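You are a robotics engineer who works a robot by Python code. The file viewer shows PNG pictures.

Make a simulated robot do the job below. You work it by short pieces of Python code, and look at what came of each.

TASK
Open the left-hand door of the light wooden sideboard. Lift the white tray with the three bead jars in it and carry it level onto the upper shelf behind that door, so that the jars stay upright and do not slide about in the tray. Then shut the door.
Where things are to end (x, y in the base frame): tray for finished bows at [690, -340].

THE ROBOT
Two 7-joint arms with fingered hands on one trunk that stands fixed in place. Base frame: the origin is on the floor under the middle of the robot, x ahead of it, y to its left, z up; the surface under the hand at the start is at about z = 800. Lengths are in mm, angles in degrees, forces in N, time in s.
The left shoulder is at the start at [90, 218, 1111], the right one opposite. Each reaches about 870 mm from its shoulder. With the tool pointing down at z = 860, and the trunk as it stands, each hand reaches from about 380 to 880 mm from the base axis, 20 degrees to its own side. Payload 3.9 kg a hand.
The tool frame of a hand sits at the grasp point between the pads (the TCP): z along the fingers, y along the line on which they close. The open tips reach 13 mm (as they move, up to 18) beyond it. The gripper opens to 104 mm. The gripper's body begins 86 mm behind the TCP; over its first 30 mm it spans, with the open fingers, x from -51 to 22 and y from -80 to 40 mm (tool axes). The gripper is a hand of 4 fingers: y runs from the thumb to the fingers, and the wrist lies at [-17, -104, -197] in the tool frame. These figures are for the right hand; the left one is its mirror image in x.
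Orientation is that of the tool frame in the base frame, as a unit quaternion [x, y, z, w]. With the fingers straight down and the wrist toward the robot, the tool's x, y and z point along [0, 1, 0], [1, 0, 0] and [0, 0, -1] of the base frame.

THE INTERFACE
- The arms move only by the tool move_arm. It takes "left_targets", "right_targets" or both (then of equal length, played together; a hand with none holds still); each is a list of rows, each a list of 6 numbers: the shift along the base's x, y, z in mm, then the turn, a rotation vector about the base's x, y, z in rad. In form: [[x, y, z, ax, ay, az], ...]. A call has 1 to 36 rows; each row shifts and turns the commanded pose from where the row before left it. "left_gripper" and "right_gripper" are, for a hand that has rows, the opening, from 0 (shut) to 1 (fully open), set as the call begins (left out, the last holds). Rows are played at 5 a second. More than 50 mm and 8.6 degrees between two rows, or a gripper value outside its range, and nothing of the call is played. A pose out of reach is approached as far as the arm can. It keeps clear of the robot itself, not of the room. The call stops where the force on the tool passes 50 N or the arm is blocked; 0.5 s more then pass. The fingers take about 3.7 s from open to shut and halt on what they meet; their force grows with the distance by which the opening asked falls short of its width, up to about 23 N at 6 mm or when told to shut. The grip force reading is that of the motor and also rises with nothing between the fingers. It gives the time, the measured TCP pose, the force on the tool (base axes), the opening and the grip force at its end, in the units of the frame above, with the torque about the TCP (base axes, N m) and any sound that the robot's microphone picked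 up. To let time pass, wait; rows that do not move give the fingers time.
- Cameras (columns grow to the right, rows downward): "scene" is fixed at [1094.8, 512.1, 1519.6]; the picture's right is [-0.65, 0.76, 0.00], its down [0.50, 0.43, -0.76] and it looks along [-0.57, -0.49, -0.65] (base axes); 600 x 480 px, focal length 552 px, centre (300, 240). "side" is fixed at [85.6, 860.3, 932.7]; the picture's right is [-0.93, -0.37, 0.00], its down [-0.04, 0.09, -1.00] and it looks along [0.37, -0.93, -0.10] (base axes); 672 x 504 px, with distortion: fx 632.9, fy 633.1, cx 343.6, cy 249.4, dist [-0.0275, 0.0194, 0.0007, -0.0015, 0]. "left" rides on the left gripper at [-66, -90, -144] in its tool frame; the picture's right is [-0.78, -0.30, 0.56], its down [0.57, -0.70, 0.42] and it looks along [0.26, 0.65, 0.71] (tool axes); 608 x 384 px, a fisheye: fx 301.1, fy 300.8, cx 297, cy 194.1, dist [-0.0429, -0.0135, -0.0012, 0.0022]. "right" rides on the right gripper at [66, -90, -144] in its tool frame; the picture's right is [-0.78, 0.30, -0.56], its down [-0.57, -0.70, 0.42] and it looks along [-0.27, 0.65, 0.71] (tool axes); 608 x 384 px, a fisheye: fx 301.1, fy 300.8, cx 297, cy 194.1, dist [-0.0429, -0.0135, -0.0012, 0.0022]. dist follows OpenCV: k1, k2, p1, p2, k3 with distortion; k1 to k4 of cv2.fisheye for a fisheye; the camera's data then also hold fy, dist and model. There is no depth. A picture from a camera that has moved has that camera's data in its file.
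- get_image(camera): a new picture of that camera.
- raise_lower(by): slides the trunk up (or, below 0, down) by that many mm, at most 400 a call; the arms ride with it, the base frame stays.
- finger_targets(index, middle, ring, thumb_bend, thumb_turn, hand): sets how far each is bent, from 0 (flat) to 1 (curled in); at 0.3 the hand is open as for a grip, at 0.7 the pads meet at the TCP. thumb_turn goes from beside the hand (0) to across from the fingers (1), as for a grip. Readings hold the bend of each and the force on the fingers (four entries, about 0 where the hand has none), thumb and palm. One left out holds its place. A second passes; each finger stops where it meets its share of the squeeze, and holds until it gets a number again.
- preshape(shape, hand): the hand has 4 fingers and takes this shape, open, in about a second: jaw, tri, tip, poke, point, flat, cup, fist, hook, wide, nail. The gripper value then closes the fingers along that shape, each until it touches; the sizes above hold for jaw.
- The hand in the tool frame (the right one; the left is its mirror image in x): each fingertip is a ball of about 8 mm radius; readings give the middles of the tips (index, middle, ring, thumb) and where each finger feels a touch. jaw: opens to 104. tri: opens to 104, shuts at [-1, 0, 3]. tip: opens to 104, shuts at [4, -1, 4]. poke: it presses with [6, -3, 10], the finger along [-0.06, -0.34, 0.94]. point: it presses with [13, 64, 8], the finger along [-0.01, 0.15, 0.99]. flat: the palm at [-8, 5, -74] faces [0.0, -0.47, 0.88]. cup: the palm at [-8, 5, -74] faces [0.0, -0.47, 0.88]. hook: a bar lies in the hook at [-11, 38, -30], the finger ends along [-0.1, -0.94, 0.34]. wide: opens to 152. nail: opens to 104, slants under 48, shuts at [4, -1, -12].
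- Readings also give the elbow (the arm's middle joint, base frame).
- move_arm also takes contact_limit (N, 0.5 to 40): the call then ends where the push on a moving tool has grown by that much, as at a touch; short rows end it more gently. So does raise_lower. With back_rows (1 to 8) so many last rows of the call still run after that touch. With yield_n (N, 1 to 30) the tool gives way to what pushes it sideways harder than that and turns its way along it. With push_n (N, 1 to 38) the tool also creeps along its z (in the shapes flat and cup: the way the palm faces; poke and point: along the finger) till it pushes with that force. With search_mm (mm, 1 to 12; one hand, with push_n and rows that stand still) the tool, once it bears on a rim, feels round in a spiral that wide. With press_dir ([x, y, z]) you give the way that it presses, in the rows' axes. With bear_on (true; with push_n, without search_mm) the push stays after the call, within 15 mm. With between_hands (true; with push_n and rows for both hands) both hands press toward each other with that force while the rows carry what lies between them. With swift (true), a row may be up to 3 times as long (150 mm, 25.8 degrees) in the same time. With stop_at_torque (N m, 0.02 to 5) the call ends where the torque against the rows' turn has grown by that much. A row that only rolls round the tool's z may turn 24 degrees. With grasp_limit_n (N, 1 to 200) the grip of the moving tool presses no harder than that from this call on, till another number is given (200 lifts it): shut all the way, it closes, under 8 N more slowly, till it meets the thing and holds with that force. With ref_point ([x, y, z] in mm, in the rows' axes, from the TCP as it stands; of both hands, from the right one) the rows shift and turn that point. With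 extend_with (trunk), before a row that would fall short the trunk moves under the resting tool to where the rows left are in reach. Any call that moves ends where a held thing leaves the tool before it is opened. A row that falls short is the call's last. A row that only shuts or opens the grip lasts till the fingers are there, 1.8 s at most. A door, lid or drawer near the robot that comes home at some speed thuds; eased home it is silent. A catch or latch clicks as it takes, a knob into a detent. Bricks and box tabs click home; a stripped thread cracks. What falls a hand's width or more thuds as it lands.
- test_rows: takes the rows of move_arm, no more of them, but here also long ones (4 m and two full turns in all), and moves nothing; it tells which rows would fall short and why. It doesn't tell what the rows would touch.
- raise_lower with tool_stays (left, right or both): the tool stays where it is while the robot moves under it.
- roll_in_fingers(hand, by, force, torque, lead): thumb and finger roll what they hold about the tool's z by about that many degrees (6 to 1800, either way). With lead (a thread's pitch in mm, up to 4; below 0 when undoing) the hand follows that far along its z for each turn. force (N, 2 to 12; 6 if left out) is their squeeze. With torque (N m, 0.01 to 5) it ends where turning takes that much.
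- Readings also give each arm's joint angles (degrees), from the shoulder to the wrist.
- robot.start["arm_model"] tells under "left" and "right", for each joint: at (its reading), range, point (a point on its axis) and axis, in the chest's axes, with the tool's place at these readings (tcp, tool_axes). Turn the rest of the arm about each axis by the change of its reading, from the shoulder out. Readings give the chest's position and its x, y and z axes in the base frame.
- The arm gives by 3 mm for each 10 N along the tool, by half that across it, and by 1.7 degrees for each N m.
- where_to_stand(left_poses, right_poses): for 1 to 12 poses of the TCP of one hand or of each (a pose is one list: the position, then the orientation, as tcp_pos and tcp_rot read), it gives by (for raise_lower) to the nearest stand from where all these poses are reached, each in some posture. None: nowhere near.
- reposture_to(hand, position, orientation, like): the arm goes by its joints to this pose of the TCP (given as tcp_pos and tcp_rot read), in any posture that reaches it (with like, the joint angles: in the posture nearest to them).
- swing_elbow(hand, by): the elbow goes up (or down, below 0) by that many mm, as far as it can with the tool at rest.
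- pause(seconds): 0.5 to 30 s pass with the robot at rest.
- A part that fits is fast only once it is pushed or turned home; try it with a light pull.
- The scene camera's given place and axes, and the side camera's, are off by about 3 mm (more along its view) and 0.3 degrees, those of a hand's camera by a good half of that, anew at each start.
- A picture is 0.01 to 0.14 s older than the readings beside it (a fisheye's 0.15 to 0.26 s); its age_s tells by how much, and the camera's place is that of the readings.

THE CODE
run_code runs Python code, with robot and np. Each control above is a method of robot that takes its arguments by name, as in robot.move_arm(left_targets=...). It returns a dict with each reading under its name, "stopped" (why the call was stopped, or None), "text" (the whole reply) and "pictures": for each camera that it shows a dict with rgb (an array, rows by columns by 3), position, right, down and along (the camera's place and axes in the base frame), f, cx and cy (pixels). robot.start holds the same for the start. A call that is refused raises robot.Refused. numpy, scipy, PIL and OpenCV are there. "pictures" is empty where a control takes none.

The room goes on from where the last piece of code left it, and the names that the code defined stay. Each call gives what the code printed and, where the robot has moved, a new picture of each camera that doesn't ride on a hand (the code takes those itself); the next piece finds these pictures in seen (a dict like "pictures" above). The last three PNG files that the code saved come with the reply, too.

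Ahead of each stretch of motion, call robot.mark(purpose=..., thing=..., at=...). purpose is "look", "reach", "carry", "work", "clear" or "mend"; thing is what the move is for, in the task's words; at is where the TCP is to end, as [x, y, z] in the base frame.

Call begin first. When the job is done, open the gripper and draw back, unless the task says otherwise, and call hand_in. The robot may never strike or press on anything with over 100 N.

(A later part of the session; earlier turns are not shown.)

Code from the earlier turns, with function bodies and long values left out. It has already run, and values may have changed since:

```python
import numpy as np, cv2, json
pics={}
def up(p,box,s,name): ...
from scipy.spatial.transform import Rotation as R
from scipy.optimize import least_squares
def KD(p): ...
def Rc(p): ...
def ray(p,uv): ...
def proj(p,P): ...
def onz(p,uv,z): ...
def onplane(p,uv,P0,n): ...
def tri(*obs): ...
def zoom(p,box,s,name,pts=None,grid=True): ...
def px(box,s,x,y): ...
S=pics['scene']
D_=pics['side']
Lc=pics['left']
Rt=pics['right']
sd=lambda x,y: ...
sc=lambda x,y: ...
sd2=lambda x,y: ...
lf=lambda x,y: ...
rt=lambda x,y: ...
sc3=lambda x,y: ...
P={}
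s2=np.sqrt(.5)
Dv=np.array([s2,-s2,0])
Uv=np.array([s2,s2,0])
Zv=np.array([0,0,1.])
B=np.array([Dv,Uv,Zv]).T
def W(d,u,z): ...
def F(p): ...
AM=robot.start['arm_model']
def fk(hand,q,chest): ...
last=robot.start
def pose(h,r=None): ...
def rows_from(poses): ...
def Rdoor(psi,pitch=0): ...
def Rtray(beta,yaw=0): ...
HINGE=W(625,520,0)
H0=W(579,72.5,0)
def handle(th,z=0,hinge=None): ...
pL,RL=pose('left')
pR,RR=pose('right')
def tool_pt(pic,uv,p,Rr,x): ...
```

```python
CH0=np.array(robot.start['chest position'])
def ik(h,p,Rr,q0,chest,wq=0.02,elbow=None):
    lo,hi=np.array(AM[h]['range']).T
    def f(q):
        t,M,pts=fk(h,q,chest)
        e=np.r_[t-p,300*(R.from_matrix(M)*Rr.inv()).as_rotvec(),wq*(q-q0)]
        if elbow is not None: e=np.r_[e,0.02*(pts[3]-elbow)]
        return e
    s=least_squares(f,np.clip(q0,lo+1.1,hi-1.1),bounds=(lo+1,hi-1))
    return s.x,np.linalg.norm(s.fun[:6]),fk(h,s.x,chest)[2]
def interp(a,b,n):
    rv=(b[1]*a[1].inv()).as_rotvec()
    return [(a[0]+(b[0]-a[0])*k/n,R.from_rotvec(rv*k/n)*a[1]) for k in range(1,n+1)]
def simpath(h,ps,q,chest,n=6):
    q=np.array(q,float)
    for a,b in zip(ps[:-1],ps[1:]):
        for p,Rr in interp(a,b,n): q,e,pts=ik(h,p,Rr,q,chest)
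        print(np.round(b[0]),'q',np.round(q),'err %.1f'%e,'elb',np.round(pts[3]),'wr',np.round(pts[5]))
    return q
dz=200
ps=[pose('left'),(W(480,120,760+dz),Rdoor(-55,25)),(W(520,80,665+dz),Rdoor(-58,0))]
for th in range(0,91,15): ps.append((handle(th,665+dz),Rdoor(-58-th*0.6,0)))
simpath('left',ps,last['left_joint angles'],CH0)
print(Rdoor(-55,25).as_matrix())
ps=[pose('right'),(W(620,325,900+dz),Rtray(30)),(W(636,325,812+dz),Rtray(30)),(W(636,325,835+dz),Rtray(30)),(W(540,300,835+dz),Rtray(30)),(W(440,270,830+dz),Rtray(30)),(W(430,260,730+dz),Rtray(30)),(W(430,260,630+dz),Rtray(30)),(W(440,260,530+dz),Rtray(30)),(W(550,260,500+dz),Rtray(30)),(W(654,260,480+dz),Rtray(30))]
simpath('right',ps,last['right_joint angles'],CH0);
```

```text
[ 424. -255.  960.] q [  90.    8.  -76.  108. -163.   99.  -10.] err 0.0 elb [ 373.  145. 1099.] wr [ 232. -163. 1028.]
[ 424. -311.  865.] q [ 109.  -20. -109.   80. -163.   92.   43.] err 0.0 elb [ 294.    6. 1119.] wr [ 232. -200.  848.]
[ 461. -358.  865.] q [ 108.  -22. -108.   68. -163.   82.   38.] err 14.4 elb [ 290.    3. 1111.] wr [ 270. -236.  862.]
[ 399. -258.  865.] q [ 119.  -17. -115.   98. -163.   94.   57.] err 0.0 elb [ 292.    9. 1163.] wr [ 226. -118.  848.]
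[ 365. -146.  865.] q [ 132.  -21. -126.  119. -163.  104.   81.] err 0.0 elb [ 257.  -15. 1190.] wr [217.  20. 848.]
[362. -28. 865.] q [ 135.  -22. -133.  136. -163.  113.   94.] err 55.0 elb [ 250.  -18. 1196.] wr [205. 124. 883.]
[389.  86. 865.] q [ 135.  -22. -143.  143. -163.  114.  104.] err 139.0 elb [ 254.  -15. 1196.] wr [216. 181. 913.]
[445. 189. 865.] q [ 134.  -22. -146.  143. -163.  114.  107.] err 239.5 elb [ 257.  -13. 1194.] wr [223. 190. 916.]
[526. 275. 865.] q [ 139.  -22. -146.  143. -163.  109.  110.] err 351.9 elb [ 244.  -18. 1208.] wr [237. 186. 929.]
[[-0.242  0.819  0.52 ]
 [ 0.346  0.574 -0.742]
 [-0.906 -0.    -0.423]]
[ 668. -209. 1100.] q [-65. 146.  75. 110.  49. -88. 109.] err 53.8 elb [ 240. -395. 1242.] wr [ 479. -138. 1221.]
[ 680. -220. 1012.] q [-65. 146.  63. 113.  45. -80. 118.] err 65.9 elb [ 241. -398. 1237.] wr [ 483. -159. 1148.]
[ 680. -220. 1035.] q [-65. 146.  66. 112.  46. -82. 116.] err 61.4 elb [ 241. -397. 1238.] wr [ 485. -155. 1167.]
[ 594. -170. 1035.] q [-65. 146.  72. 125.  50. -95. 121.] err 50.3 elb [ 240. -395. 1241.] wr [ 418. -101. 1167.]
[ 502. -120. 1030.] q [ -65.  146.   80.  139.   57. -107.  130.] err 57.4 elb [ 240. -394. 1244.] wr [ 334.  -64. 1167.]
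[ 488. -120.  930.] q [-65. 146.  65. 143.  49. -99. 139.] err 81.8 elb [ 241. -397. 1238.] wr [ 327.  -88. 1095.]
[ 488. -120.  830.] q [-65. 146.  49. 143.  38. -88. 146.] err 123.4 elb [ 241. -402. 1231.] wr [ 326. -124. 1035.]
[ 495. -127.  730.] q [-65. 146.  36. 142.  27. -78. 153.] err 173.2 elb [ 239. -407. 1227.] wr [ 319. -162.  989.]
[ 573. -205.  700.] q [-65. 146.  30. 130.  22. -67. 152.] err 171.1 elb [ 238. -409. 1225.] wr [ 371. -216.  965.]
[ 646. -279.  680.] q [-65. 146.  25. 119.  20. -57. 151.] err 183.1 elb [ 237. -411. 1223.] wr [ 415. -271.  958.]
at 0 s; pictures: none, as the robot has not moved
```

```python
def rotm(a,t):
    K=np.array([[0,-a[2],a[1]],[a[2],0,-a[0]],[-a[1],a[0],0]]); return np.eye(3)+np.sin(t)*K+(1-np.cos(t))*K@K
AMn={h:dict(axis=np.array(AM[h]['axis'])/np.linalg.norm(AM[h]['axis'],axis=1)[:,None],point=np.array(AM[h]['point']),at=np.array(AM[h]['at']),tcp=np.array(AM[h]['tcp']),T=np.array(AM[h]['tool_axes']).T) for h in AM}
def fk(hand,q,chest,jac=False):
    m=AMn[hand]; Rm=np.eye(3); t=np.zeros(3); pts=[];ax=[]
    for i in range(7):
        a=m['axis'][i]; p=m['point'][i]; pts.append(Rm@p+t+chest); ax.append(Rm@a)
        Ri=rotm(a,np.radians(q[i]-m['at'][i])); t=t+Rm@(p-Ri@p); Rm=Rm@Ri
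    if jac: return Rm@m['tcp']+t+chest, Rm@m['T'], np.array(pts), np.array(ax)
    return Rm@m['tcp']+t+chest, Rm@m['T'], np.array(pts)
def ikn(h,p,Rr,q,chest,it=60):
    q=np.array(q,float); Mt=Rr.as_matrix()
    for k in range(it):
        t,M,pts,ax=fk(h,q,chest,True)
        e=np.r_[p-t,300*R.from_matrix(Mt@M.T).as_rotvec()]
        if np.linalg.norm(e)<.3: break
        J=np.r_[np.cross(ax,t-pts).T,300*ax.T]
        dq=J.T@np.linalg.solve(J@J.T+100*np.eye(6),e); q+=np.degrees(dq*min(1,.4/np.abs(dq).max()))
    q=(q+180)%360-180
    return q,np.linalg.norm(e),pts
rng=np.random.default_rng(0)
def fam(h,p,Rr,chest,N=120,show=6):
    lo,hi=np.array(AM[h]['range']).T; out=[]
    for k in range(N):
        q,e,pts=ikn(h,p,Rr,rng.uniform(lo,hi),chest)
        if e<1 and (q>lo).all() and (q<hi).all(): out.append((q,pts))
    print(h,np.round(p),len(out))
    for sg in (1,-1):
        o=sorted([x for x in out if x[0][5]*sg>0],key=lambda x:x[1][3][2])
        for x in o[::max(1,len(o)//show)]: print('   ',np.round(x[0]),'elb',np.round(x[1][3]),'wr',np.round(x[1][5]))
ch=CH0-[0,0,200]
fam('left',handle(0,665),Rdoor(-75),ch,show=4)
fam('left',handle(45,665),Rdoor(-105),ch,show=4)
fam('left',handle(85,665),Rdoor(-120),ch,show=4)
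fam('right',W(636,325,812),Rtray(30),ch,show=4)
fam('right',W(430,260,830),Rtray(30),ch,show=4)
fam('right',W(654,260,480),Rtray(30),ch,show=4)
```

```text
left [ 461. -358.  665.] 31
    [ 11. -17. -49.  85. 129.  22. -44.] elb [139. 112. 633.] wr [ 309. -195.  648.]
    [  3. -23. -44.  84. 136.  13. -61.] elb [105.  90. 637.] wr [ 309. -195.  648.]
    [ 45.  -3. -71.  85. 137.  49.  -9.] elb [276. 152. 692.] wr [ 309. -195.  648.]
    [ 55.  -2. -78.  84. 142.  56.  -0.] elb [307. 147. 726.] wr [ 309. -195.  648.]
    [ 62.  -2. -83.  84. 146.  60.   5.] elb [324. 139. 752.] wr [ 309. -195.  648.]
    [  13.  -19.  -53.   65.  -99.  -22. -171.] elb [143. 104. 638.] wr [ 309. -195.  648.]
    [  45.   -5.  -83.   67.  -58.  -48. -162.] elb [270. 143. 689.] wr [ 309. -195.  648.]
    [  71.   -4. -106.   70.  -34.  -63. -145.] elb [333. 123. 779.] wr [ 309. -195.  648.]
    [  86.   -7. -118.   73.  -20.  -69. -133.] elb [343.  91. 838.] wr [ 309. -195.  648.]
    [ 118.  -23. -139.   78.   11.  -71. -103.] elb [284.  -1. 937.] wr [ 309. -195.  648.]
left [362. -28. 665.] 41
    [-14.  35. -32. 116. -60.  32. 169.] elb [ 23. 374. 650.] wr [312. 189. 648.]
    [ -4.  50. -48. 121. -25.  18. 142.] elb [ 70. 431. 692.] wr [312. 189. 648.]
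    [ 11.  65. -62. 135.  48.  12.  78.] elb [129. 470. 752.] wr [312. 189. 648.]
    [ 49.  72. -95. 138.  85.  31.  55.] elb [226. 469. 844.] wr [312. 189. 648.]
    [  90.   57. -136.  137.   99.   60.   56.] elb [328. 383. 942.] wr [312. 189. 648.]
    [-17.  33. -25. 136.  91. -35.  25.] elb [  8. 367. 649.] wr [312. 189. 648.]
    [  4.  60. -39. 134. 138. -11.  -3.] elb [110. 462. 734.] wr [312. 189. 648.]
    [  25.   68.  -59.  122. -154.  -18.  -63.] elb [178. 474. 789.] wr [312. 189. 648.]
    [  47.   70.  -86.  118. -124.  -30.  -87.] elb [231. 464. 836.] wr [312. 189. 648.]
    [  67.   67. -111.  116. -109.  -42.  -97.] elb [277. 439. 879.] wr [312. 189. 648.]
left [496. 249. 665.] 34
    [ 14.  39.  -6.  62. -50.  92. 168.] elb [170. 397. 682.] wr [504. 471. 648.]
    [ 18.  57. -35.  67. -20.  82. 156.] elb [172. 451. 743.] wr [504. 471. 648.]
    [ 34.  71. -70.  73.   6.  78. 140.] elb [198. 475. 815.] wr [504. 471. 648.]
    [ 52.  75. -98.  77.  21.  79. 131.] elb [226. 472. 859.] wr [504. 471. 648.]
    [  80.   68. -142.   80.   45.   88.  116.] elb [283. 436. 919.] wr [504. 471. 648.]
    [  18.   15.   32.   83.  100. -111.   17.] elb [192. 306. 641.] wr [504. 471. 648.]
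    [ 12.  43.   3.  80. 131. -89.   6.] elb [160. 416. 694.] wr [504. 471. 648.]
    [ 19.  61. -21.  76. 155. -80.  -7.] elb [174. 463. 764.] wr [504. 471. 648.]
    [  68.   72. -105.   67. -153.  -84.  -38.] elb [265. 451. 896.] wr [504. 471. 648.]
right [ 680. -220.  812.] 57
    [  41.   -8.    6.  106.  126.   88. -155.] elb [ 281. -160.  694.] wr [534. -98. 930.]
    [  49.   28.  -16.  102.  160.  106. -130.] elb [ 321. -313.  755.] wr [534. -98. 930.]
    [  87.   57.  -71.   93. -148.  100.  -90.] elb [ 331. -376.  960.] wr [534. -98. 930.]
    [ 101.   58.  -89.   92. -137.   94.  -82.] elb [ 326. -360. 1010.] wr [534. -98. 930.]
    [ 119.   53. -114.   89. -122.   84.  -73.] elb [ 315. -320. 1073.] wr [534. -98. 930.]
    [ 43.  -7.  -5.  88. -55. -88.  46.] elb [ 287. -159.  700.] wr [534. -98. 930.]
    [ 44.   8. -18.  90. -39. -97.  54.] elb [ 304. -225.  708.] wr [534. -98. 930.]
    [  62.   46.  -55.  100.    8. -108.   89.] elb [ 331. -364.  833.] wr [534. -98. 930.]
    [  75.   55.  -72.  104.   24. -105.  102.] elb [ 331. -382.  903.] wr [534. -98. 930.]
    [ 129.   48. -137.  108.   61.  -77.  131.] elb [ 300. -295. 1106.] wr [534. -98. 930.]
right [ 488. -120.  830.] 12
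    [ 125.   51. -100.  118. -111.  111.  -55.] elb [ 301. -303. 1101.] wr [342.   1. 948.]
    [ 125.   51. -100.  118. -110.  110.  -55.] elb [ 300. -301. 1103.] wr [342.   1. 948.]
    [ 126.   51. -101.  118. -110.  110.  -54.] elb [ 300. -301. 1104.] wr [342.   1. 948.]
    [ 128.   50. -103.  118. -108.  108.  -54.] elb [ 295. -295. 1112.] wr [342.   1. 948.]
    [ 137.   47. -112.  117. -103.  101.  -51.] elb [ 273. -272. 1142.] wr [343.   1. 948.]
    [ 158.   33. -133.  116.  -86.   79.  -50.] elb [ 202. -191. 1194.] wr [343.   1. 948.]
    [  28.  -14.  -33.  115.  -71. -111.   40.] elb [ 214. -126.  657.] wr [343.   1. 948.]
    [  28.  -13.  -33.  115.  -70. -112.   40.] elb [ 217. -129.  657.] wr [343.   1. 948.]
    [ 139.   49. -118.  139.   79. -100.  148.] elb [ 264. -279. 1147.] wr [343.   1. 948.]
    [ 141.   48. -120.  139.   80.  -99.  149.] elb [ 260. -274. 1152.] wr [342.   1. 948.]
    [ 158.   36. -132.  138.   89.  -81.  150.] elb [ 200. -206. 1196.] wr [343.   1. 948.]
    [ 160.   34. -133.  138.   90.  -79.  150.] elb [ 192. -196. 1199.] wr [343.   1. 948.]
right [ 646. -279.  480.] 49
    [  10.   -5.    3.   91.  123.   55. -122.] elb [ 152. -199.  615.] wr [ 501. -157.  598.]
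    [  14.   14.  -14.   89.  136.   69. -110.] elb [ 175. -284.  628.] wr [ 501. -157.  598.]
    [  16.   19.  -18.   89.  140.   72. -107.] elb [ 183. -301.  636.] wr [ 501. -157.  598.]
    [ 31.  38. -44.  86. 161.  83. -88.] elb [ 243. -368.  704.] wr [ 501. -157.  598.]
    [  84.   35. -123.   75. -144.   75.  -43.] elb [ 371. -292.  887.] wr [ 501. -157.  598.]
    [ 13.   1. -12.  71. -64. -59.  85.] elb [ 164. -219.  618.] wr [ 501. -157.  598.]
    [ 15.  11. -24.  72. -53. -66.  90.] elb [ 175. -262.  624.] wr [ 501. -157.  598.]
    [ 32.  37. -63.  79. -18. -82. 112.] elb [ 241. -363.  698.] wr [ 501. -157.  598.]
    [  60.   46. -104.   85.   10.  -85.  136.] elb [ 317. -370.  803.] wr [ 501. -157.  598.]
    [  80.   39. -132.   88.   28.  -79.  153.] elb [ 359. -324.  871.] wr [ 501. -157.  598.]
at 0 s; pictures: none, as the robot has not moved
```

```python
import time
t0=time.time()
for dz in (100,200):
  for pitch in (0,20):
    for psi0,psi1 in ((-65,-90),(-75,-90),(-75,-115)):
        Rg=Rdoor(psi0,pitch)
        ps=[pose('left'),(handle(0,670+dz)-Rg.apply([0,0,70]),Rg)]
        for th in range(0,86,17): ps.append((handle(th,670+dz),Rdoor(psi0+(psi1-psi0)*th/85,pitch)))
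        print(dz,pitch,psi0,psi1,robot.test_rows(left_targets=rows_from(ps))['text'].split('\n')[0],round(time.time()-t0))
```

```text
100 0 -65 -90 left hand would fall short: row 1, 2, 3, 4, 5, 6, 7 (row 1: the arm would meet the robot's body; short by 136.0 mm and 23.0 degrees; another posture of the arm reaches the last pose; with extend_with the robot looks for a place from which the rows are in reach) 1
100 0 -75 -90 left hand would fall short: row 1, 2, 3, 4 (row 1: joint 5 at its end (1 is at the shoulder); short by 197.0 mm and 33.0 degrees; another posture of the arm reaches the last pose; with extend_with the robot looks for a place from which the rows are in reach) 2
100 0 -75 -115 left hand would fall short: row 1, 2, 3, 4 (row 1: joint 5 at its end (1 is at the shoulder); short by 197.0 mm and 33.0 degrees; another posture of the arm reaches the last pose; with extend_with the robot looks for a place from which the rows are in reach) 3
100 20 -65 -90 left hand would fall short: row 1, 2, 3, 4, 5, 6, 7 (row 1: the arm would meet the robot's body; short by 15.0 mm and 2.0 degrees; another posture of the arm reaches the last pose; with extend_with the robot looks for a place from which the rows are in reach) 4
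100 20 -75 -90 left hand would fall short: row 1, 2, 3, 4, 5, 6, 7 (row 1: the arm would meet the robot's body; short by 43.0 mm and 6.0 degrees; another posture of the arm reaches the last pose; with extend_with the robot looks for a place from which the rows are in reach) 5
100 20 -75 -115 left hand would fall short: row 1, 2, 3, 4, 5, 6, 7 (row 1: the arm would meet the robot's body; short by 43.0 mm and 6.0 degrees; another posture of the arm reaches the last pose; with extend_with the robot looks for a place from which the rows are in reach) 6
200 0 -65 -90 left hand would fall short: row 1, 2, 3, 4, 5, 6, 7 (row 1: the arm would meet the robot's body; short by 67.0 mm and 12.0 degrees; another posture of the arm reaches the last pose; with extend_with the robot looks for a place from which the rows are in reach) 8
200 0 -75 -90 left hand would fall short: row 1, 2, 3, 4, 5, 6, 7 (row 1: joint 5 at its end (1 is at the shoulder); short by 150.0 mm and 28.0 degrees; another posture of the arm reaches the last pose; with extend_with the robot looks for a place from which the rows are in reach) 9
200 0 -75 -115 left hand would fall short: row 1, 2, 3, 4, 5, 6, 7 (row 1: joint 5 at its end (1 is at the shoulder); short by 150.0 mm and 28.0 degrees; another posture of the arm reaches the last pose; with extend_with the robot looks for a place from which the rows are in reach) 10
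200 20 -65 -90 left hand would fall short: row 2, 4, 5, 6, 7 (row 2: the arm would meet the robot's body; short by 5.0 mm and 0.0 degrees; another posture of the arm reaches the last pose; with extend_with the robot looks for a place from which the rows are in reach) 11
200 20 -75 -90 left hand would fall short: row 3, 4, 5, 6, 7 (row 3: the arm would meet the robot's body; short by 22.0 mm and 1.0 degrees; another posture of the arm reaches the last pose; with extend_with the robot looks for a place from which the rows are in reach) 12
200 20 -75 -115 left hand would fall short: row 3, 4, 5, 6, 7 (row 3: the arm would meet the robot's body; short by 87.0 mm and 6.0 degrees; another posture of the arm reaches the last pose; with extend_with the robot looks for a place from which the rows are in reach) 14
at 0 s; pictures: scene, side
```

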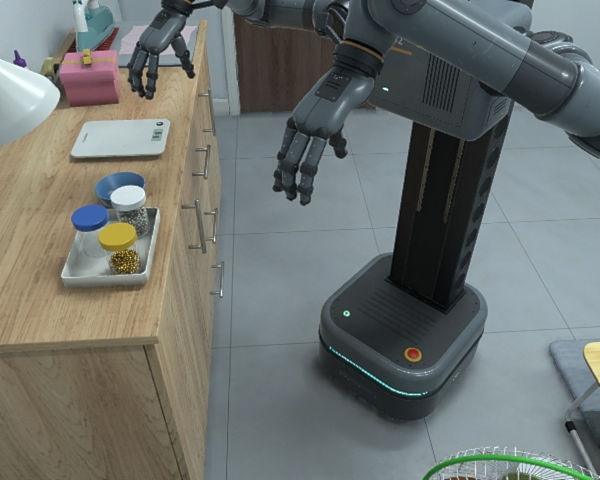

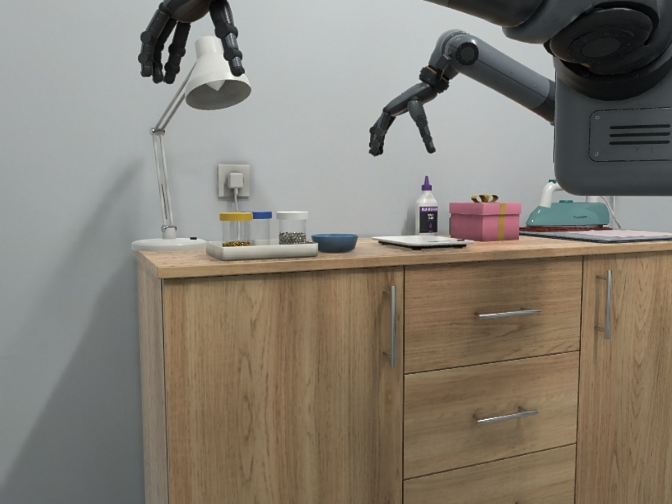

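```python
def ikm(h,p,Rr,q,chest,it=40):
    lo,hi=np.array(AM[h]['range']).T; q=np.array(q,float); Mt=Rr.as_matrix()
    for k in range(it):
        t,M,pts,ax=fk(h,q,chest,True)
        e=np.r_[p-t,300*R.from_matrix(Mt@M.T).as_rotvec()]
        J=np.r_[np.cross(ax,t-pts).T,300*ax.T]
        dq=J.T@np.linalg.solve(J@J.T+50*np.eye(6),e)
        n=np.linalg.svd(J)[2][-1]
        g=np.exp(-(q-lo)/15)-np.exp(-(hi-q)/15)
        q+=np.degrees(dq*min(1,.3/max(1e-9,np.abs(dq).max())))
        if k<it-4: q+=n*np.clip(n@g*20,-1.5,1.5)
    return q,np.linalg.norm(e),pts
def sim2(h,ps,q,chest,n=3,pr=True):
    lo,hi=np.array(AM[h]['range']).T; out=[]
    for a,b in zip([ps[0]]+ps[:-1],ps):
        for p,Rr in interp(a,b,n): q,e,pts=ikm(h,p,Rr,q,chest,20)
        out.append(q.copy())
        if pr: print('  ',np.round(b[0]),'q',np.round(q),'mg %.0f'%np.minimum(q-lo,hi-q).min(),'err %.0f'%e,'elb',np.round(pts[3]),'wr',np.round(pts[5]))
    return out
for dz in (120,180):
  for pitch,psi0,psi1 in ((0,-65,-100),(12,-65,-100)):
    print(dz,pitch,psi0,psi1)
    Rg=Rdoor(psi0,pitch)
    ps=[(handle(0,675)-Rg.apply([0,0,70]),Rg)]+[(handle(th,675),Rdoor(psi0+(psi1-psi0)*min(1,th/55),pitch)) for th in range(0,86,17)]
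    sim2('left',ps,[45,0,-83,75,-58,-48,-160],CH0-[0,0,dz])
    print(robot.where_to_stand(left_poses=[list(map(float,np.r_[p,Rr.as_quat()])) for p,Rr in ps])['text'])
for dz in (0,120,180):
    print('right',dz)
    ps=[pose('right'),(W(620,325,900),Rtray(30)),(W(636,325,812),Rtray(30)),(W(540,300,835),Rtray(30)),(W(430,270,830),Rtray(30)),(W(430,260,730),Rtray(30)),(W(440,260,530),Rtray(30)),(W(654,260,480),Rtray(30))]
    sim2('right',ps,last['right_joint angles'],CH0-[0,0,dz],n=5)
```

```text
120 0 -65 -100
   [ 431. -295.  675.] q [  51.   -1. -105.   71.  -47.  -73. -150.] mg 22 err 0 elb [290. 158. 782.] wr [ 253. -161.  658.]
   [ 461. -358.  675.] q [  53.  -15. -103.   50.  -45.  -65. -146.] mg 8 err 0 elb [267.  92. 792.] wr [ 283. -224.  658.]
   [ 393. -244.  675.] q [  53.   14. -108.   88.  -55.  -68. -147.] mg 25 err 0 elb [310. 229. 794.] wr [243. -79. 658.]
   [ 362. -114.  675.] q [  44.   43. -103.  106.  -82.  -52. -136.] mg 36 err 0 elb [270. 377. 818.] wr [246.  76. 658.]
   [369.  18. 675.] q [  46.   68.  -99.  108. -118.  -45.  -96.] mg 36 err 0 elb [231. 460. 902.] wr [291. 227. 658.]
   [416. 143. 675.] q [  54.   78. -105.   97. -133.  -57.  -71.] mg 31 err 0 elb [220. 477. 953.] wr [347. 355. 658.]
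   [496. 249. 675.] q [  59.   73. -109.   71. -136.  -72.  -54.] mg 28 err 0 elb [245. 462. 950.] wr [428. 460. 658.]
by: -300.0
120 12 -65 -100
   [ 432. -296.  690.] q [  75.   -1. -115.   86.  -16.  -81. -152.] mg 20 err 0 elb [344. 130. 876.] wr [ 254. -163.  714.]
   [ 461. -358.  675.] q [  73.  -13. -114.   64.  -13.  -71. -151.] mg 10 err 0 elb [313.  81. 860.] wr [ 283. -225.  699.]
   [ 393. -244.  675.] q [  73.   11. -120.   98.  -30.  -76. -149.] mg 23 err 0 elb [359. 191. 880.] wr [244. -80. 699.]
   [ 362. -114.  675.] q [  61.   43. -117.  114.  -61.  -58. -149.] mg 23 err 0 elb [321. 358. 877.] wr [246.  75. 699.]
   [369.  18. 675.] q [  51.   73. -101.  115. -111.  -34. -107.] mg 29 err 0 elb [229. 469. 932.] wr [291. 226. 699.]
   [416. 143. 675.] q [  62.   83. -109.  104. -135.  -46.  -75.] mg 29 err 0 elb [211. 483. 987.] wr [347. 354. 699.]
   [496. 249. 675.] q [  68.   78. -115.   79. -141.  -62.  -58.] mg 23 err 0 elb [239. 468. 987.] wr [427. 460. 699.]
by: -200.0
180 0 -65 -100
   [ 431. -295.  675.] q [  68.    1. -109.   84.  -31.  -82. -150.] mg 22 err 0 elb [335. 148. 787.] wr [ 253. -161.  658.]
   [ 461. -358.  675.] q [  70.  -11. -108.   66.  -26.  -74. -147.] mg 12 err 0 elb [315.  93. 792.] wr [ 283. -224.  658.]
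   [ 393. -244.  675.] q [  68.   14. -113.  100.  -41.  -77. -147.] mg 25 err 0 elb [353. 214. 802.] wr [243. -79. 658.]
   [ 362. -114.  675.] q [  56.   47. -109.  117.  -71.  -57. -141.] mg 27 err 0 elb [303. 379. 807.] wr [246.  76. 658.]
   [369.  18. 675.] q [  52.   76.  -99.  119. -114.  -41.  -97.] mg 25 err 0 elb [222. 475. 884.] wr [291. 227. 658.]
   [416. 143. 675.] q [  60.   87. -103.  107. -134.  -53.  -67.] mg 30 err 0 elb [194. 490. 935.] wr [347. 355. 658.]
   [496. 249. 675.] q [  66.   82. -108.   82. -139.  -68.  -50.] mg 25 err 0 elb [222. 478. 933.] wr [428. 460. 658.]
by: -300.0
180 12 -65 -100
   [ 432. -296.  690.] q [  82.    3. -110.   95.  -11.  -84. -155.] mg 17 err 0 elb [360. 137. 853.] wr [ 254. -163.  714.]
   [ 461. -358.  675.] q [  90.  -10. -115.   77.    0.  -75. -148.] mg 13 err 0 elb [336.  71. 873.] wr [ 283. -225.  699.]
   [ 393. -244.  675.] q [  88.   12. -120.  109.  -19.  -80. -146.] mg 26 err 0 elb [376. 174. 893.] wr [244. -80. 699.]
   [ 362. -114.  675.] q [  74.   45. -122.  125.  -53.  -62. -150.] mg 19 err 0 elb [343. 353. 875.] wr [246.  75. 699.]
   [369.  18. 675.] q [  58.   81. -101.  125. -107.  -30. -107.] mg 19 err 0 elb [215. 481. 914.] wr [291. 226. 699.]
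   [416. 143. 675.] q [  70.   93. -109.  114. -139.  -41.  -67.] mg 25 err 0 elb [179. 493. 966.] wr [347. 354. 699.]
   [496. 249. 675.] q [  77.   87. -116.   89. -145.  -58.  -52.] mg 19 err 0 elb [211. 480. 967.] wr [427. 460. 699.]
by: -200.0
right 0
   [ 456. -400. 1016.] q [-24.  82.  44. 132.  80. -78.  31.] mg 12 err 0 elb [  40. -512. 1076.] wr [ 351. -417. 1212.]
   [ 668. -209.  900.] q [-75. 170.  57.  97.  47. -83. 132.] mg -23 err 0 elb [ 314. -309. 1194.] wr [ 523.  -87. 1018.]
   [ 680. -220.  812.] q [-85. 177.  54.  86.  42. -79. 138.] mg -30 err 0 elb [ 330. -291. 1141.] wr [534. -98. 930.]
   [ 594. -170.  835.] q [-80. 174.  57. 107.  44. -93. 145.] mg -27 err 0 elb [ 325. -297. 1168.] wr [449. -48. 953.]
   [ 495. -113.  830.] q [ -81.  179.   62.  120.   50. -108.  156.] mg -32 err 0 elb [ 332. -272. 1159.] wr [350.   8. 948.]
   [ 488. -120.  730.] q [ -93.  187.   56.  109.   42. -105.  162.] mg -40 err 0 elb [ 338. -253. 1090.] wr [343.   1. 848.]
   [ 495. -127.  530.] q [-122.  210.   43.   59.   36.  -86.  162.] mg -63 err 0 elb [ 277. -184.  941.] wr [350.  -6. 648.]
   [ 646. -279.  480.] q [-132.  214.  -18.   20.   89.  -47.  156.] mg -67 err 79 elb [ 272. -180.  935.] wr [ 477. -195.  649.]
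right 120
   [ 456. -400. 1016.] q [-19.  95.  55. 120.  96. -86.  30.] mg 24 err 0 elb [  69. -510. 1022.] wr [ 351. -417. 1212.]
   [ 668. -209.  900.] q [-63. 163.  62. 100.  55. -86. 120.] mg -16 err 0 elb [ 286. -325. 1124.] wr [ 523.  -87. 1018.]
   [ 680. -220.  812.] q [-72. 168.  57.  96.  49. -82. 128.] mg -21 err 0 elb [ 307. -316. 1087.] wr [534. -98. 930.]
   [ 594. -170.  835.] q [-65. 165.  61. 115.  54. -95. 135.] mg -18 err 0 elb [ 293. -319. 1115.] wr [449. -48. 953.]
   [ 495. -113.  830.] q [ -63.  170.   68.  129.   64. -108.  148.] mg -23 err 0 elb [ 297. -292. 1125.] wr [350.   8. 948.]
   [ 488. -120.  730.] q [ -77.  176.   62.  125.   53. -108.  157.] mg -29 err 0 elb [ 326. -279. 1060.] wr [343.   1. 848.]
   [ 495. -127.  530.] q [-104.  194.   52.   93.   37.  -99.  163.] mg -47 err 0 elb [ 328. -236.  912.] wr [350.  -6. 648.]
   [ 646. -279.  480.] q [-111.  194.   37.   55.   38.  -64.  155.] mg -47 err 0 elb [ 315. -249.  881.] wr [ 501. -157.  598.]
right 180
   [ 456. -400. 1016.] q [-11. 103.  54. 111. 102. -91.  29.] mg 24 err 0 elb [  84. -502.  997.] wr [ 351. -417. 1212.]
   [ 668. -209.  900.] q [-59. 161.  64.  99.  59. -87. 113.] mg -14 err 0 elb [ 273. -327. 1081.] wr [ 523.  -87. 1018.]
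   [ 680. -220.  812.] q [-66. 164.  60.  98.  52. -83. 122.] mg -17 err 0 elb [ 293. -323. 1052.] wr [534. -98. 930.]
   [ 594. -170.  835.] q [-59. 161.  64. 116.  59. -96. 129.] mg -14 err 0 elb [ 274. -326. 1080.] wr [449. -48. 953.]
   [ 495. -113.  830.] q [ -54.  166.   70.  130.   71. -107.  142.] mg -19 err 0 elb [ 271. -300. 1099.] wr [350.   8. 948.]
   [ 488. -120.  730.] q [ -68.  171.   65.  129.   59. -108.  152.] mg -24 err 0 elb [ 309. -291. 1042.] wr [343.   1. 848.]
   [ 495. -127.  530.] q [ -96.  188.   54.  105.   40. -103.  162.] mg -41 err 0 elb [ 337. -252.  898.] wr [350.  -6. 648.]
   [ 646. -279.  480.] q [-100.  185.   41.   73.   36.  -69.  154.] mg -38 err 0 elb [ 329. -278.  879.] wr [ 501. -157.  598.]
at 0 s; pictures: scene, side
```

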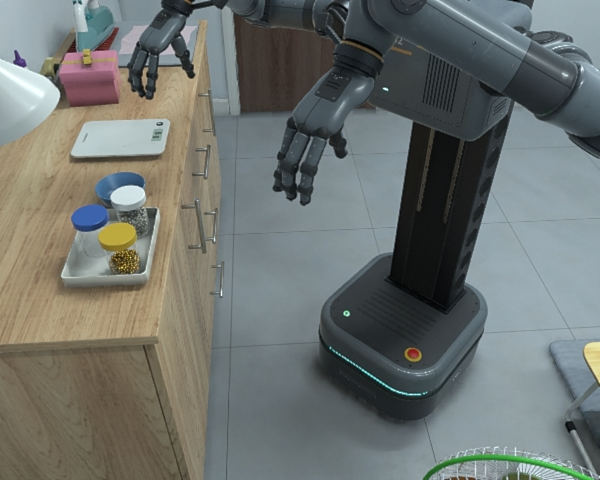

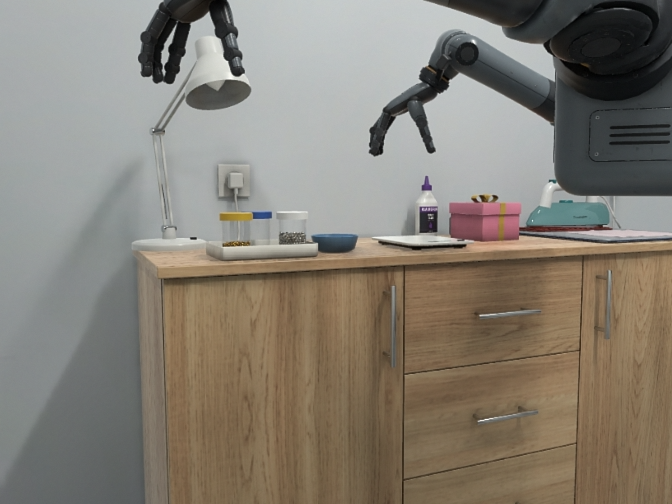

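```python
dz=170; ch=CH0-[0,0,dz]
PITCH=10; PSI0=-65; PSI1=-100; ZH=672
def door_pose(th,hinge=None,depth=8):
    Rg=Rdoor(PSI0+(PSI1-PSI0)*np.sin(min(1,th/75)*np.pi/2),PITCH)
    return (handle(th,ZH,hinge)+Rg.apply([0,0,depth]),Rg)
pre=door_pose(0,depth=-65)
qg=sim2('left',[pre],[70,0,-110,90,-20,-80,-150],ch)[0]
q0=np.array(last['left_joint angles'])
ps=[]
for s in np.linspace(0,1,13):
    q=q0+(qg-q0)*s; t,M,pts=fk('left',q,ch); print(np.round(q),np.round(t),np.round(F(t)),np.round(pts[5]),np.round(M[:,2],2),np.round(M[:,0],2))
    ps.append((t+[0,0,dz],R.from_matrix(M)))
ps[0]=pose('left')
for th in range(0,86,17): p,Rr=door_pose(th); ps.append((p+[0,0,dz],Rr))
print(robot.test_rows(left_targets=rows_from(ps))['text'])
print(np.degrees((pre[1]*pose('left')[1].inv()).magnitude()))
```

```text
[ 434. -300.  683.] q [  86.   -1. -116.   92.   -8.  -84. -146.] mg 22 err 0 elb [356. 114. 879.] wr [ 256. -166.  701.]
[  84.   59.  -46.   91. -110.   92. -135.] [598. 108. 926.] [347. 499. 926.] [ 493.  125. 1122.] [-0. -0. -1.] [-0.  1. -0.]
[  84.   54.  -51.   91. -102.   77. -136.] [583.  11. 896.] [405. 420. 896.] [ 494.   84. 1087.] [-0.04 -0.16 -0.99] [ 0.23  0.96 -0.17]
[  84.   49.  -57.   91.  -93.   63. -137.] [551. -79. 877.] [445. 334. 877.] [ 489.   45. 1052.] [-0.13 -0.33 -0.93] [ 0.39  0.85 -0.36]
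[  84.   44.  -63.   91.  -85.   48. -138.] [ 511. -156.  869.] [472. 251. 869.] [ 479.    8. 1017.] [-0.25 -0.49 -0.83] [ 0.47  0.69 -0.55]
[  85.   39.  -69.   91.  -76.   33. -139.] [ 472. -219.  869.] [489. 179. 869.] [465. -27. 983.] [-0.36 -0.63 -0.69] [ 0.45  0.53 -0.72]
[  85.   34.  -75.   91.  -67.   19. -140.] [ 441. -269.  872.] [502. 122. 872.] [447. -59. 948.] [-0.43 -0.74 -0.52] [ 0.38  0.37 -0.85]
[  85.   29.  -81.   91.  -59.    4. -141.] [ 422. -307.  873.] [515.  82. 873.] [425. -87. 913.] [-0.45 -0.82 -0.34] [ 0.27  0.24 -0.93]
[  85.   24.  -87.   91.  -50.  -11. -142.] [ 414. -334.  864.] [529.  57. 864.] [ 401. -112.  878.] [-0.4  -0.9  -0.19] [ 0.15  0.14 -0.98]
[  85.   19.  -92.   91.  -42.  -25. -142.] [ 416. -352.  843.] [543.  46. 843.] [ 374. -132.  842.] [-0.29 -0.95 -0.09] [ 0.04  0.08 -1.  ]
[  86.   14.  -98.   91.  -33.  -40. -143.] [ 422. -358.  810.] [552.  46. 810.] [ 345. -149.  806.] [-0.14 -0.99 -0.04] [-0.04  0.05 -1.  ]
[  86.    9. -104.   92.  -25.  -55. -144.] [ 429. -352.  768.] [552.  55. 768.] [ 315. -160.  771.] [ 0.04 -1.   -0.05] [-0.09  0.05 -1.  ]
[  86.    4. -110.   92.  -16.  -69. -145.] [ 434. -332.  724.] [541.  72. 724.] [ 285. -166.  736.] [ 0.23 -0.97 -0.11] [-0.1   0.09 -0.99]
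[  86.   -1. -116.   92.   -8.  -84. -146.] [ 434. -300.  683.] [519.  94. 683.] [ 256. -166.  701.] [ 0.42 -0.89 -0.17] [-0.07  0.16 -0.98]
every row is in reach
left fingertips at the last pose, as now bent (base frame): [[552.0, 224.0, 852.0], [553.0, 227.0, 829.0], [555.0, 235.0, 806.0], [435.0, 249.0, 841.0]]
83.1646065538325
at 0 s; pictures: scene, side
```

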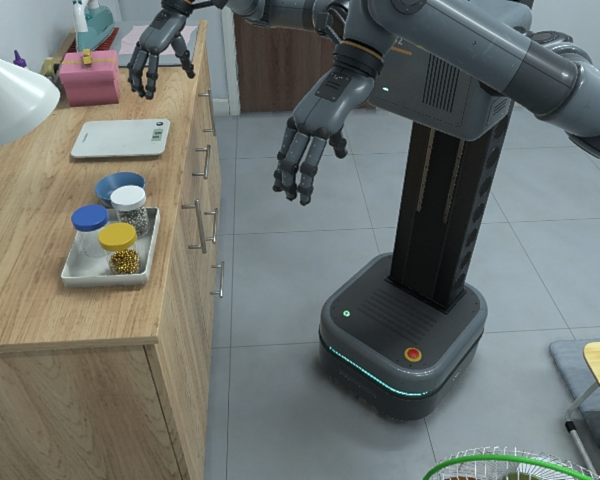

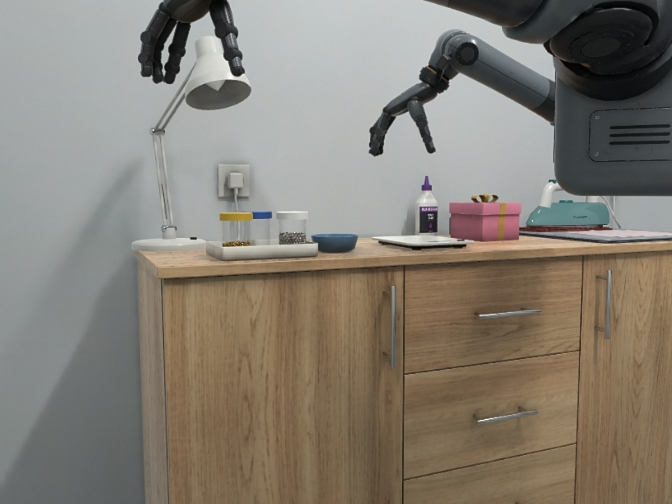

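```python
def jpath(h,q0,qg,pfun,chest,ss):
    out=[]
    for s in ss:
        qn=q0+(qg-q0)*s; p=pfun(s)
        w=np.array([.05,.05,.05,.05,.3,.3,.3])
        sol=least_squares(lambda q:np.r_[fk(h,q,chest)[0]-p,w*(q-qn)],qn)
        t,M,pts=fk(h,sol.x,chest); out.append((t,R.from_matrix(M),sol.x,pts))
    return out
def ease(n,a=0.3):
    t=(np.arange(n)+.5)/n; v=np.minimum(1,np.minimum(t,1-t)/a); v=np.sin(v*np.pi/2)
    return np.r_[0,np.cumsum(v)/v.sum()]
p0=pose('left')[0]-[0,0,dz]
jp=jpath('left',q0,qg,lambda s:p0+(pre[0]-p0)*s,ch,ease(22,.25))
for t,Rr,q,pts in jp[::2]: print(np.round(q),np.round(F(t)),np.round(pts[5]),np.round(Rr.as_matrix()[:,2],2))
ps=[(t+[0,0,dz],Rr) for t,Rr,q,pts in jp]; ps[0]=pose('left'); ps[-1]=(pre[0]+[0,0,dz],pre[1])
rows_in=rows_from(ps); a=np.array(rows_in); print(np.linalg.norm(a[:,:3],axis=1).max(),np.degrees(np.linalg.norm(a[:,3:],axis=1)).round(1))
for th in range(0,86,17): p,Rr=door_pose(th); ps.append((p+[0,0,dz],Rr))
print(robot.test_rows(left_targets=rows_from(ps))['text'])
```

```text
[  84.   60.  -46.   91. -110.   92. -135.] [345. 499. 925.] [ 492.  125. 1122.] [ 0.  0. -1.]
[  83.   62.  -48.   94. -107.   87. -135.] [350. 487. 918.] [ 485.  127. 1112.] [ 0.02 -0.03 -1.  ]
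[  83.   66.  -53.   98.  -98.   72. -136.] [365. 453. 898.] [ 477.  133. 1084.] [ 0.01 -0.17 -0.99]
[  82.   69.  -62.  101.  -87.   53. -138.] [384. 409. 871.] [ 477.  140. 1039.] [-0.05 -0.38 -0.92]
[  80.   69.  -71.  104.  -76.   34. -139.] [403. 364. 845.] [477. 138. 979.] [-0.14 -0.61 -0.78]
[  78.   66.  -81.  106.  -65.   14. -140.] [422. 319. 818.] [467. 121. 911.] [-0.2  -0.8  -0.57]
[  77.   59.  -91.  109.  -53.   -5. -141.] [442. 274. 791.] [440.  87. 848.] [-0.18 -0.92 -0.35]
[  78.   49. -100.  110.  -42.  -25. -142.] [461. 229. 764.] [401.  38. 802.] [-0.09 -0.98 -0.2 ]
[  81.   36. -107.  110.  -31.  -45. -144.] [480. 184. 737.] [356. -20. 771.] [ 0.04 -0.99 -0.15]
[  85.   20. -112.  105.  -19.  -64. -145.] [499. 140. 711.] [309. -85. 744.] [ 0.2  -0.97 -0.17]
[  86.    5. -115.   97.  -11.  -79. -146.] [513. 107. 691.] [ 271. -142.  715.] [ 0.35 -0.92 -0.18]
[  86.   -1. -116.   92.   -8.  -84. -146.] [519.  94. 683.] [ 256. -166.  701.] [ 0.42 -0.89 -0.17]
27.88453724446332 [1.2 3.3 5.  6.3 7.2 7.7 8.1 8.3 8.5 8.5 8.2 7.7 6.9 5.9 5.  4.4 4.5 4.9 5.2 4.8 3.4 1.3]
every row is in reach
left fingertips at the last pose, as now bent (base frame): [[551.0, 224.0, 852.0], [553.0, 227.0, 830.0], [554.0, 235.0, 807.0], [435.0, 249.0, 841.0]]
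at 0 s; pictures: scene, side
```

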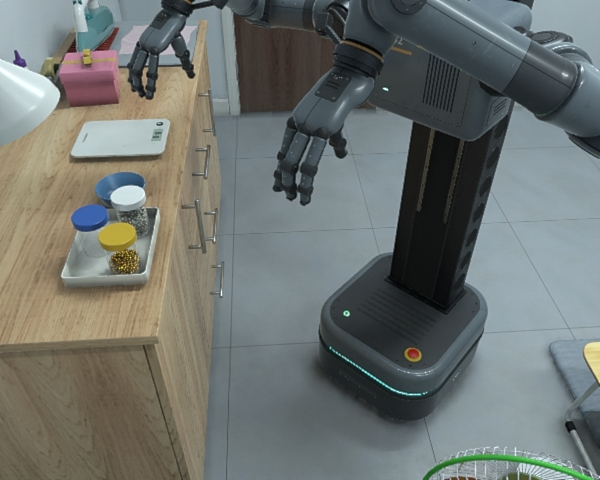

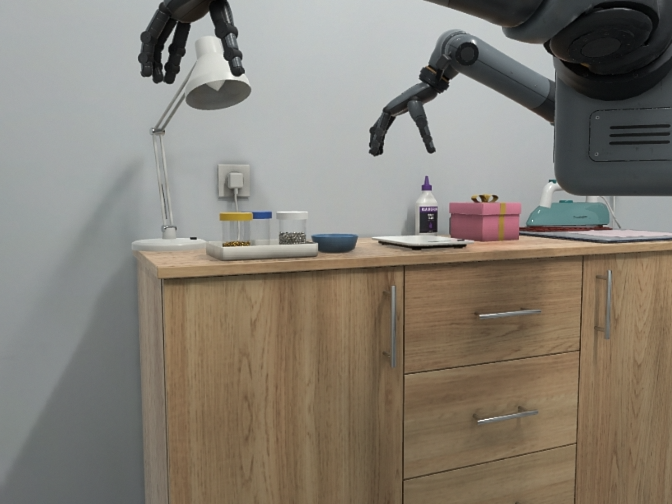

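```python
def show(r,h='both'):
    global last
    last=r
    print('t',r['time'],'stopped:',r['stopped'])
    for hh in (['left','right'] if h=='both' else [h]):
        p,Rr=pose(hh,r)
        print(hh,'pos',p,'duz',F(p).round(1),'F',r[hh+'_contact_force'],'T',r[hh+'_ft_torque'],'w',r[hh+'_grip_width'],'gf',r[hh+'_gripper_force'])
        print('   q',r[hh+'_joint angles'],'elb',r[hh+'_elbow'],'ff',r[hh+'_finger forces'],'tips',r[hh+'_fingertips'],'bend',r[hh+'_bend'])
    for k in r:
        if k not in robot.start: print('  ',k,r[k])
    print('   chest',r['chest position'])
    return r
def cam(c): return robot.get_image(camera=c)['pictures'][c]
robot.mark(purpose='reach',thing='handle of the left-hand door',at=[float(v) for v in door_pose(0)[0]])
show(robot.raise_lower(by=-170))
picA={c:cam(c) for c in ('left','right')}
ch=np.array(last['chest position']); p0=pose('left')[0]; q0=np.array(last['left_joint angles'])
jp=jpath('left',q0,qg,lambda s:p0+(pre[0]-p0)*s,ch,ease(23,.25))
ps=[(t,Rr) for t,Rr,q,pts in jp]; ps[0]=pose('left'); ps[-1]=pre
print(robot.test_rows(left_targets=rows_from(ps))['text'])
show(robot.move_arm(left_targets=rows_from(ps),left_gripper=0.36))
picB={c:cam(c) for c in ('left','right')}
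zoom(picA['left'],(0,0,608,384),2,'a.png');zoom(picB['left'],(0,0,608,384),2,'b.png',pts=[handle(0,z) for z in (570,590,672,720,739)]);zoom(picB['right'],(0,0,608,384),2,'c.png')
```

```text
t 2.7 stopped: None
left pos [596.5 108.5 926.4] duz [345.1 498.5 926.4] F [0.4, 0.6, -0.6] T [-0.05, 0.02, 0.0] w 103.7 gf 0.3
   q [84.0, 59.5, -45.9, 90.8, -110.1, 92.1, -135.0] elb [319.9, 391.5, 989.1] ff [0.0, 0.0, 0.0, 0.0, 0.0, 0.0] tips [[-11.2, 57.9, 3.2], [10.5, 59.3, 4.0], [34.7, 60.0, 0.0], [0.2, -59.3, 0.8]] bend [0.3, 0.3, 0.3, 0.3, 0.98]
right pos [ 456.  -400.6  848.4] duz [605.7  39.2 848.4] F [0.8, 0.4, -1.0] T [0.02, 0.0, 0.02] w 103.7 gf 0.0
   q [-15.2, 77.7, 38.2, 132.0, 77.6, -83.2, 30.4] elb [53.5, -509.9, 876.2] ff [0.0, 0.0, 0.1, 0.1, 0.1, 0.1] tips [[11.5, 59.5, 3.0], [-10.9, 59.9, 4.2], [-34.8, 60.2, -0.4], [-0.2, -60.4, 0.7]] bend [0.3, 0.3, 0.3, 0.3, 0.98]
   chest [-0.2, 0.4, 923.1]
every row is in reach
left fingertips at the last pose, as now bent (base frame): [[490.0, -281.0, 694.0], [489.0, -277.0, 671.0], [486.0, -270.0, 648.0], [380.0, -327.0, 682.0]]
t 8.7 stopped: None
left pos [ 435.5 -299.9  681.5] duz [520.   95.9 681.5] F [0.9, -0.2, 0.1] T [0.0, 0.01, -0.02] w 37.9 gf 0.2
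   q [83.3, -0.5, -114.3, 90.7, -10.2, -83.2, -148.6] elb [354.2, 121.2, 866.0] ff [0.0, 0.1, 0.0, 0.0, 0.0, 0.0] tips [[-8.6, 25.4, 4.4], [11.1, 26.0, 3.2], [32.4, 26.3, 0.5], [0.0, -28.4, 3.3]] bend [0.56, 0.56, 0.56, 0.55, 1.0]
right pos [ 454.5 -400.4  846.3] duz [604.5  38.3 846.3] F [0.5, -1.0, -0.3] T [0.01, 0.02, -0.02] w 103.7 gf 0.0
   q [-15.4, 77.5, 38.2, 132.1, 77.5, -83.2, 30.3] elb [53.3, -508.9, 879.6] ff [0.1, 0.0, 0.0, 0.0, 0.0, 0.0] tips [[11.5, 59.5, 3.0], [-10.9, 59.9, 4.2], [-34.8, 60.2, -0.4], [-0.2, -60.4, 0.7]] bend [0.3, 0.3, 0.3, 0.3, 0.98]
   left joints allow a turn about the tool's z of [50.0, -250.0]
   chest [0.0, -0.6, 923.5]
at 9 s; pictures: scene, side, a.png, b.png, c.png
```

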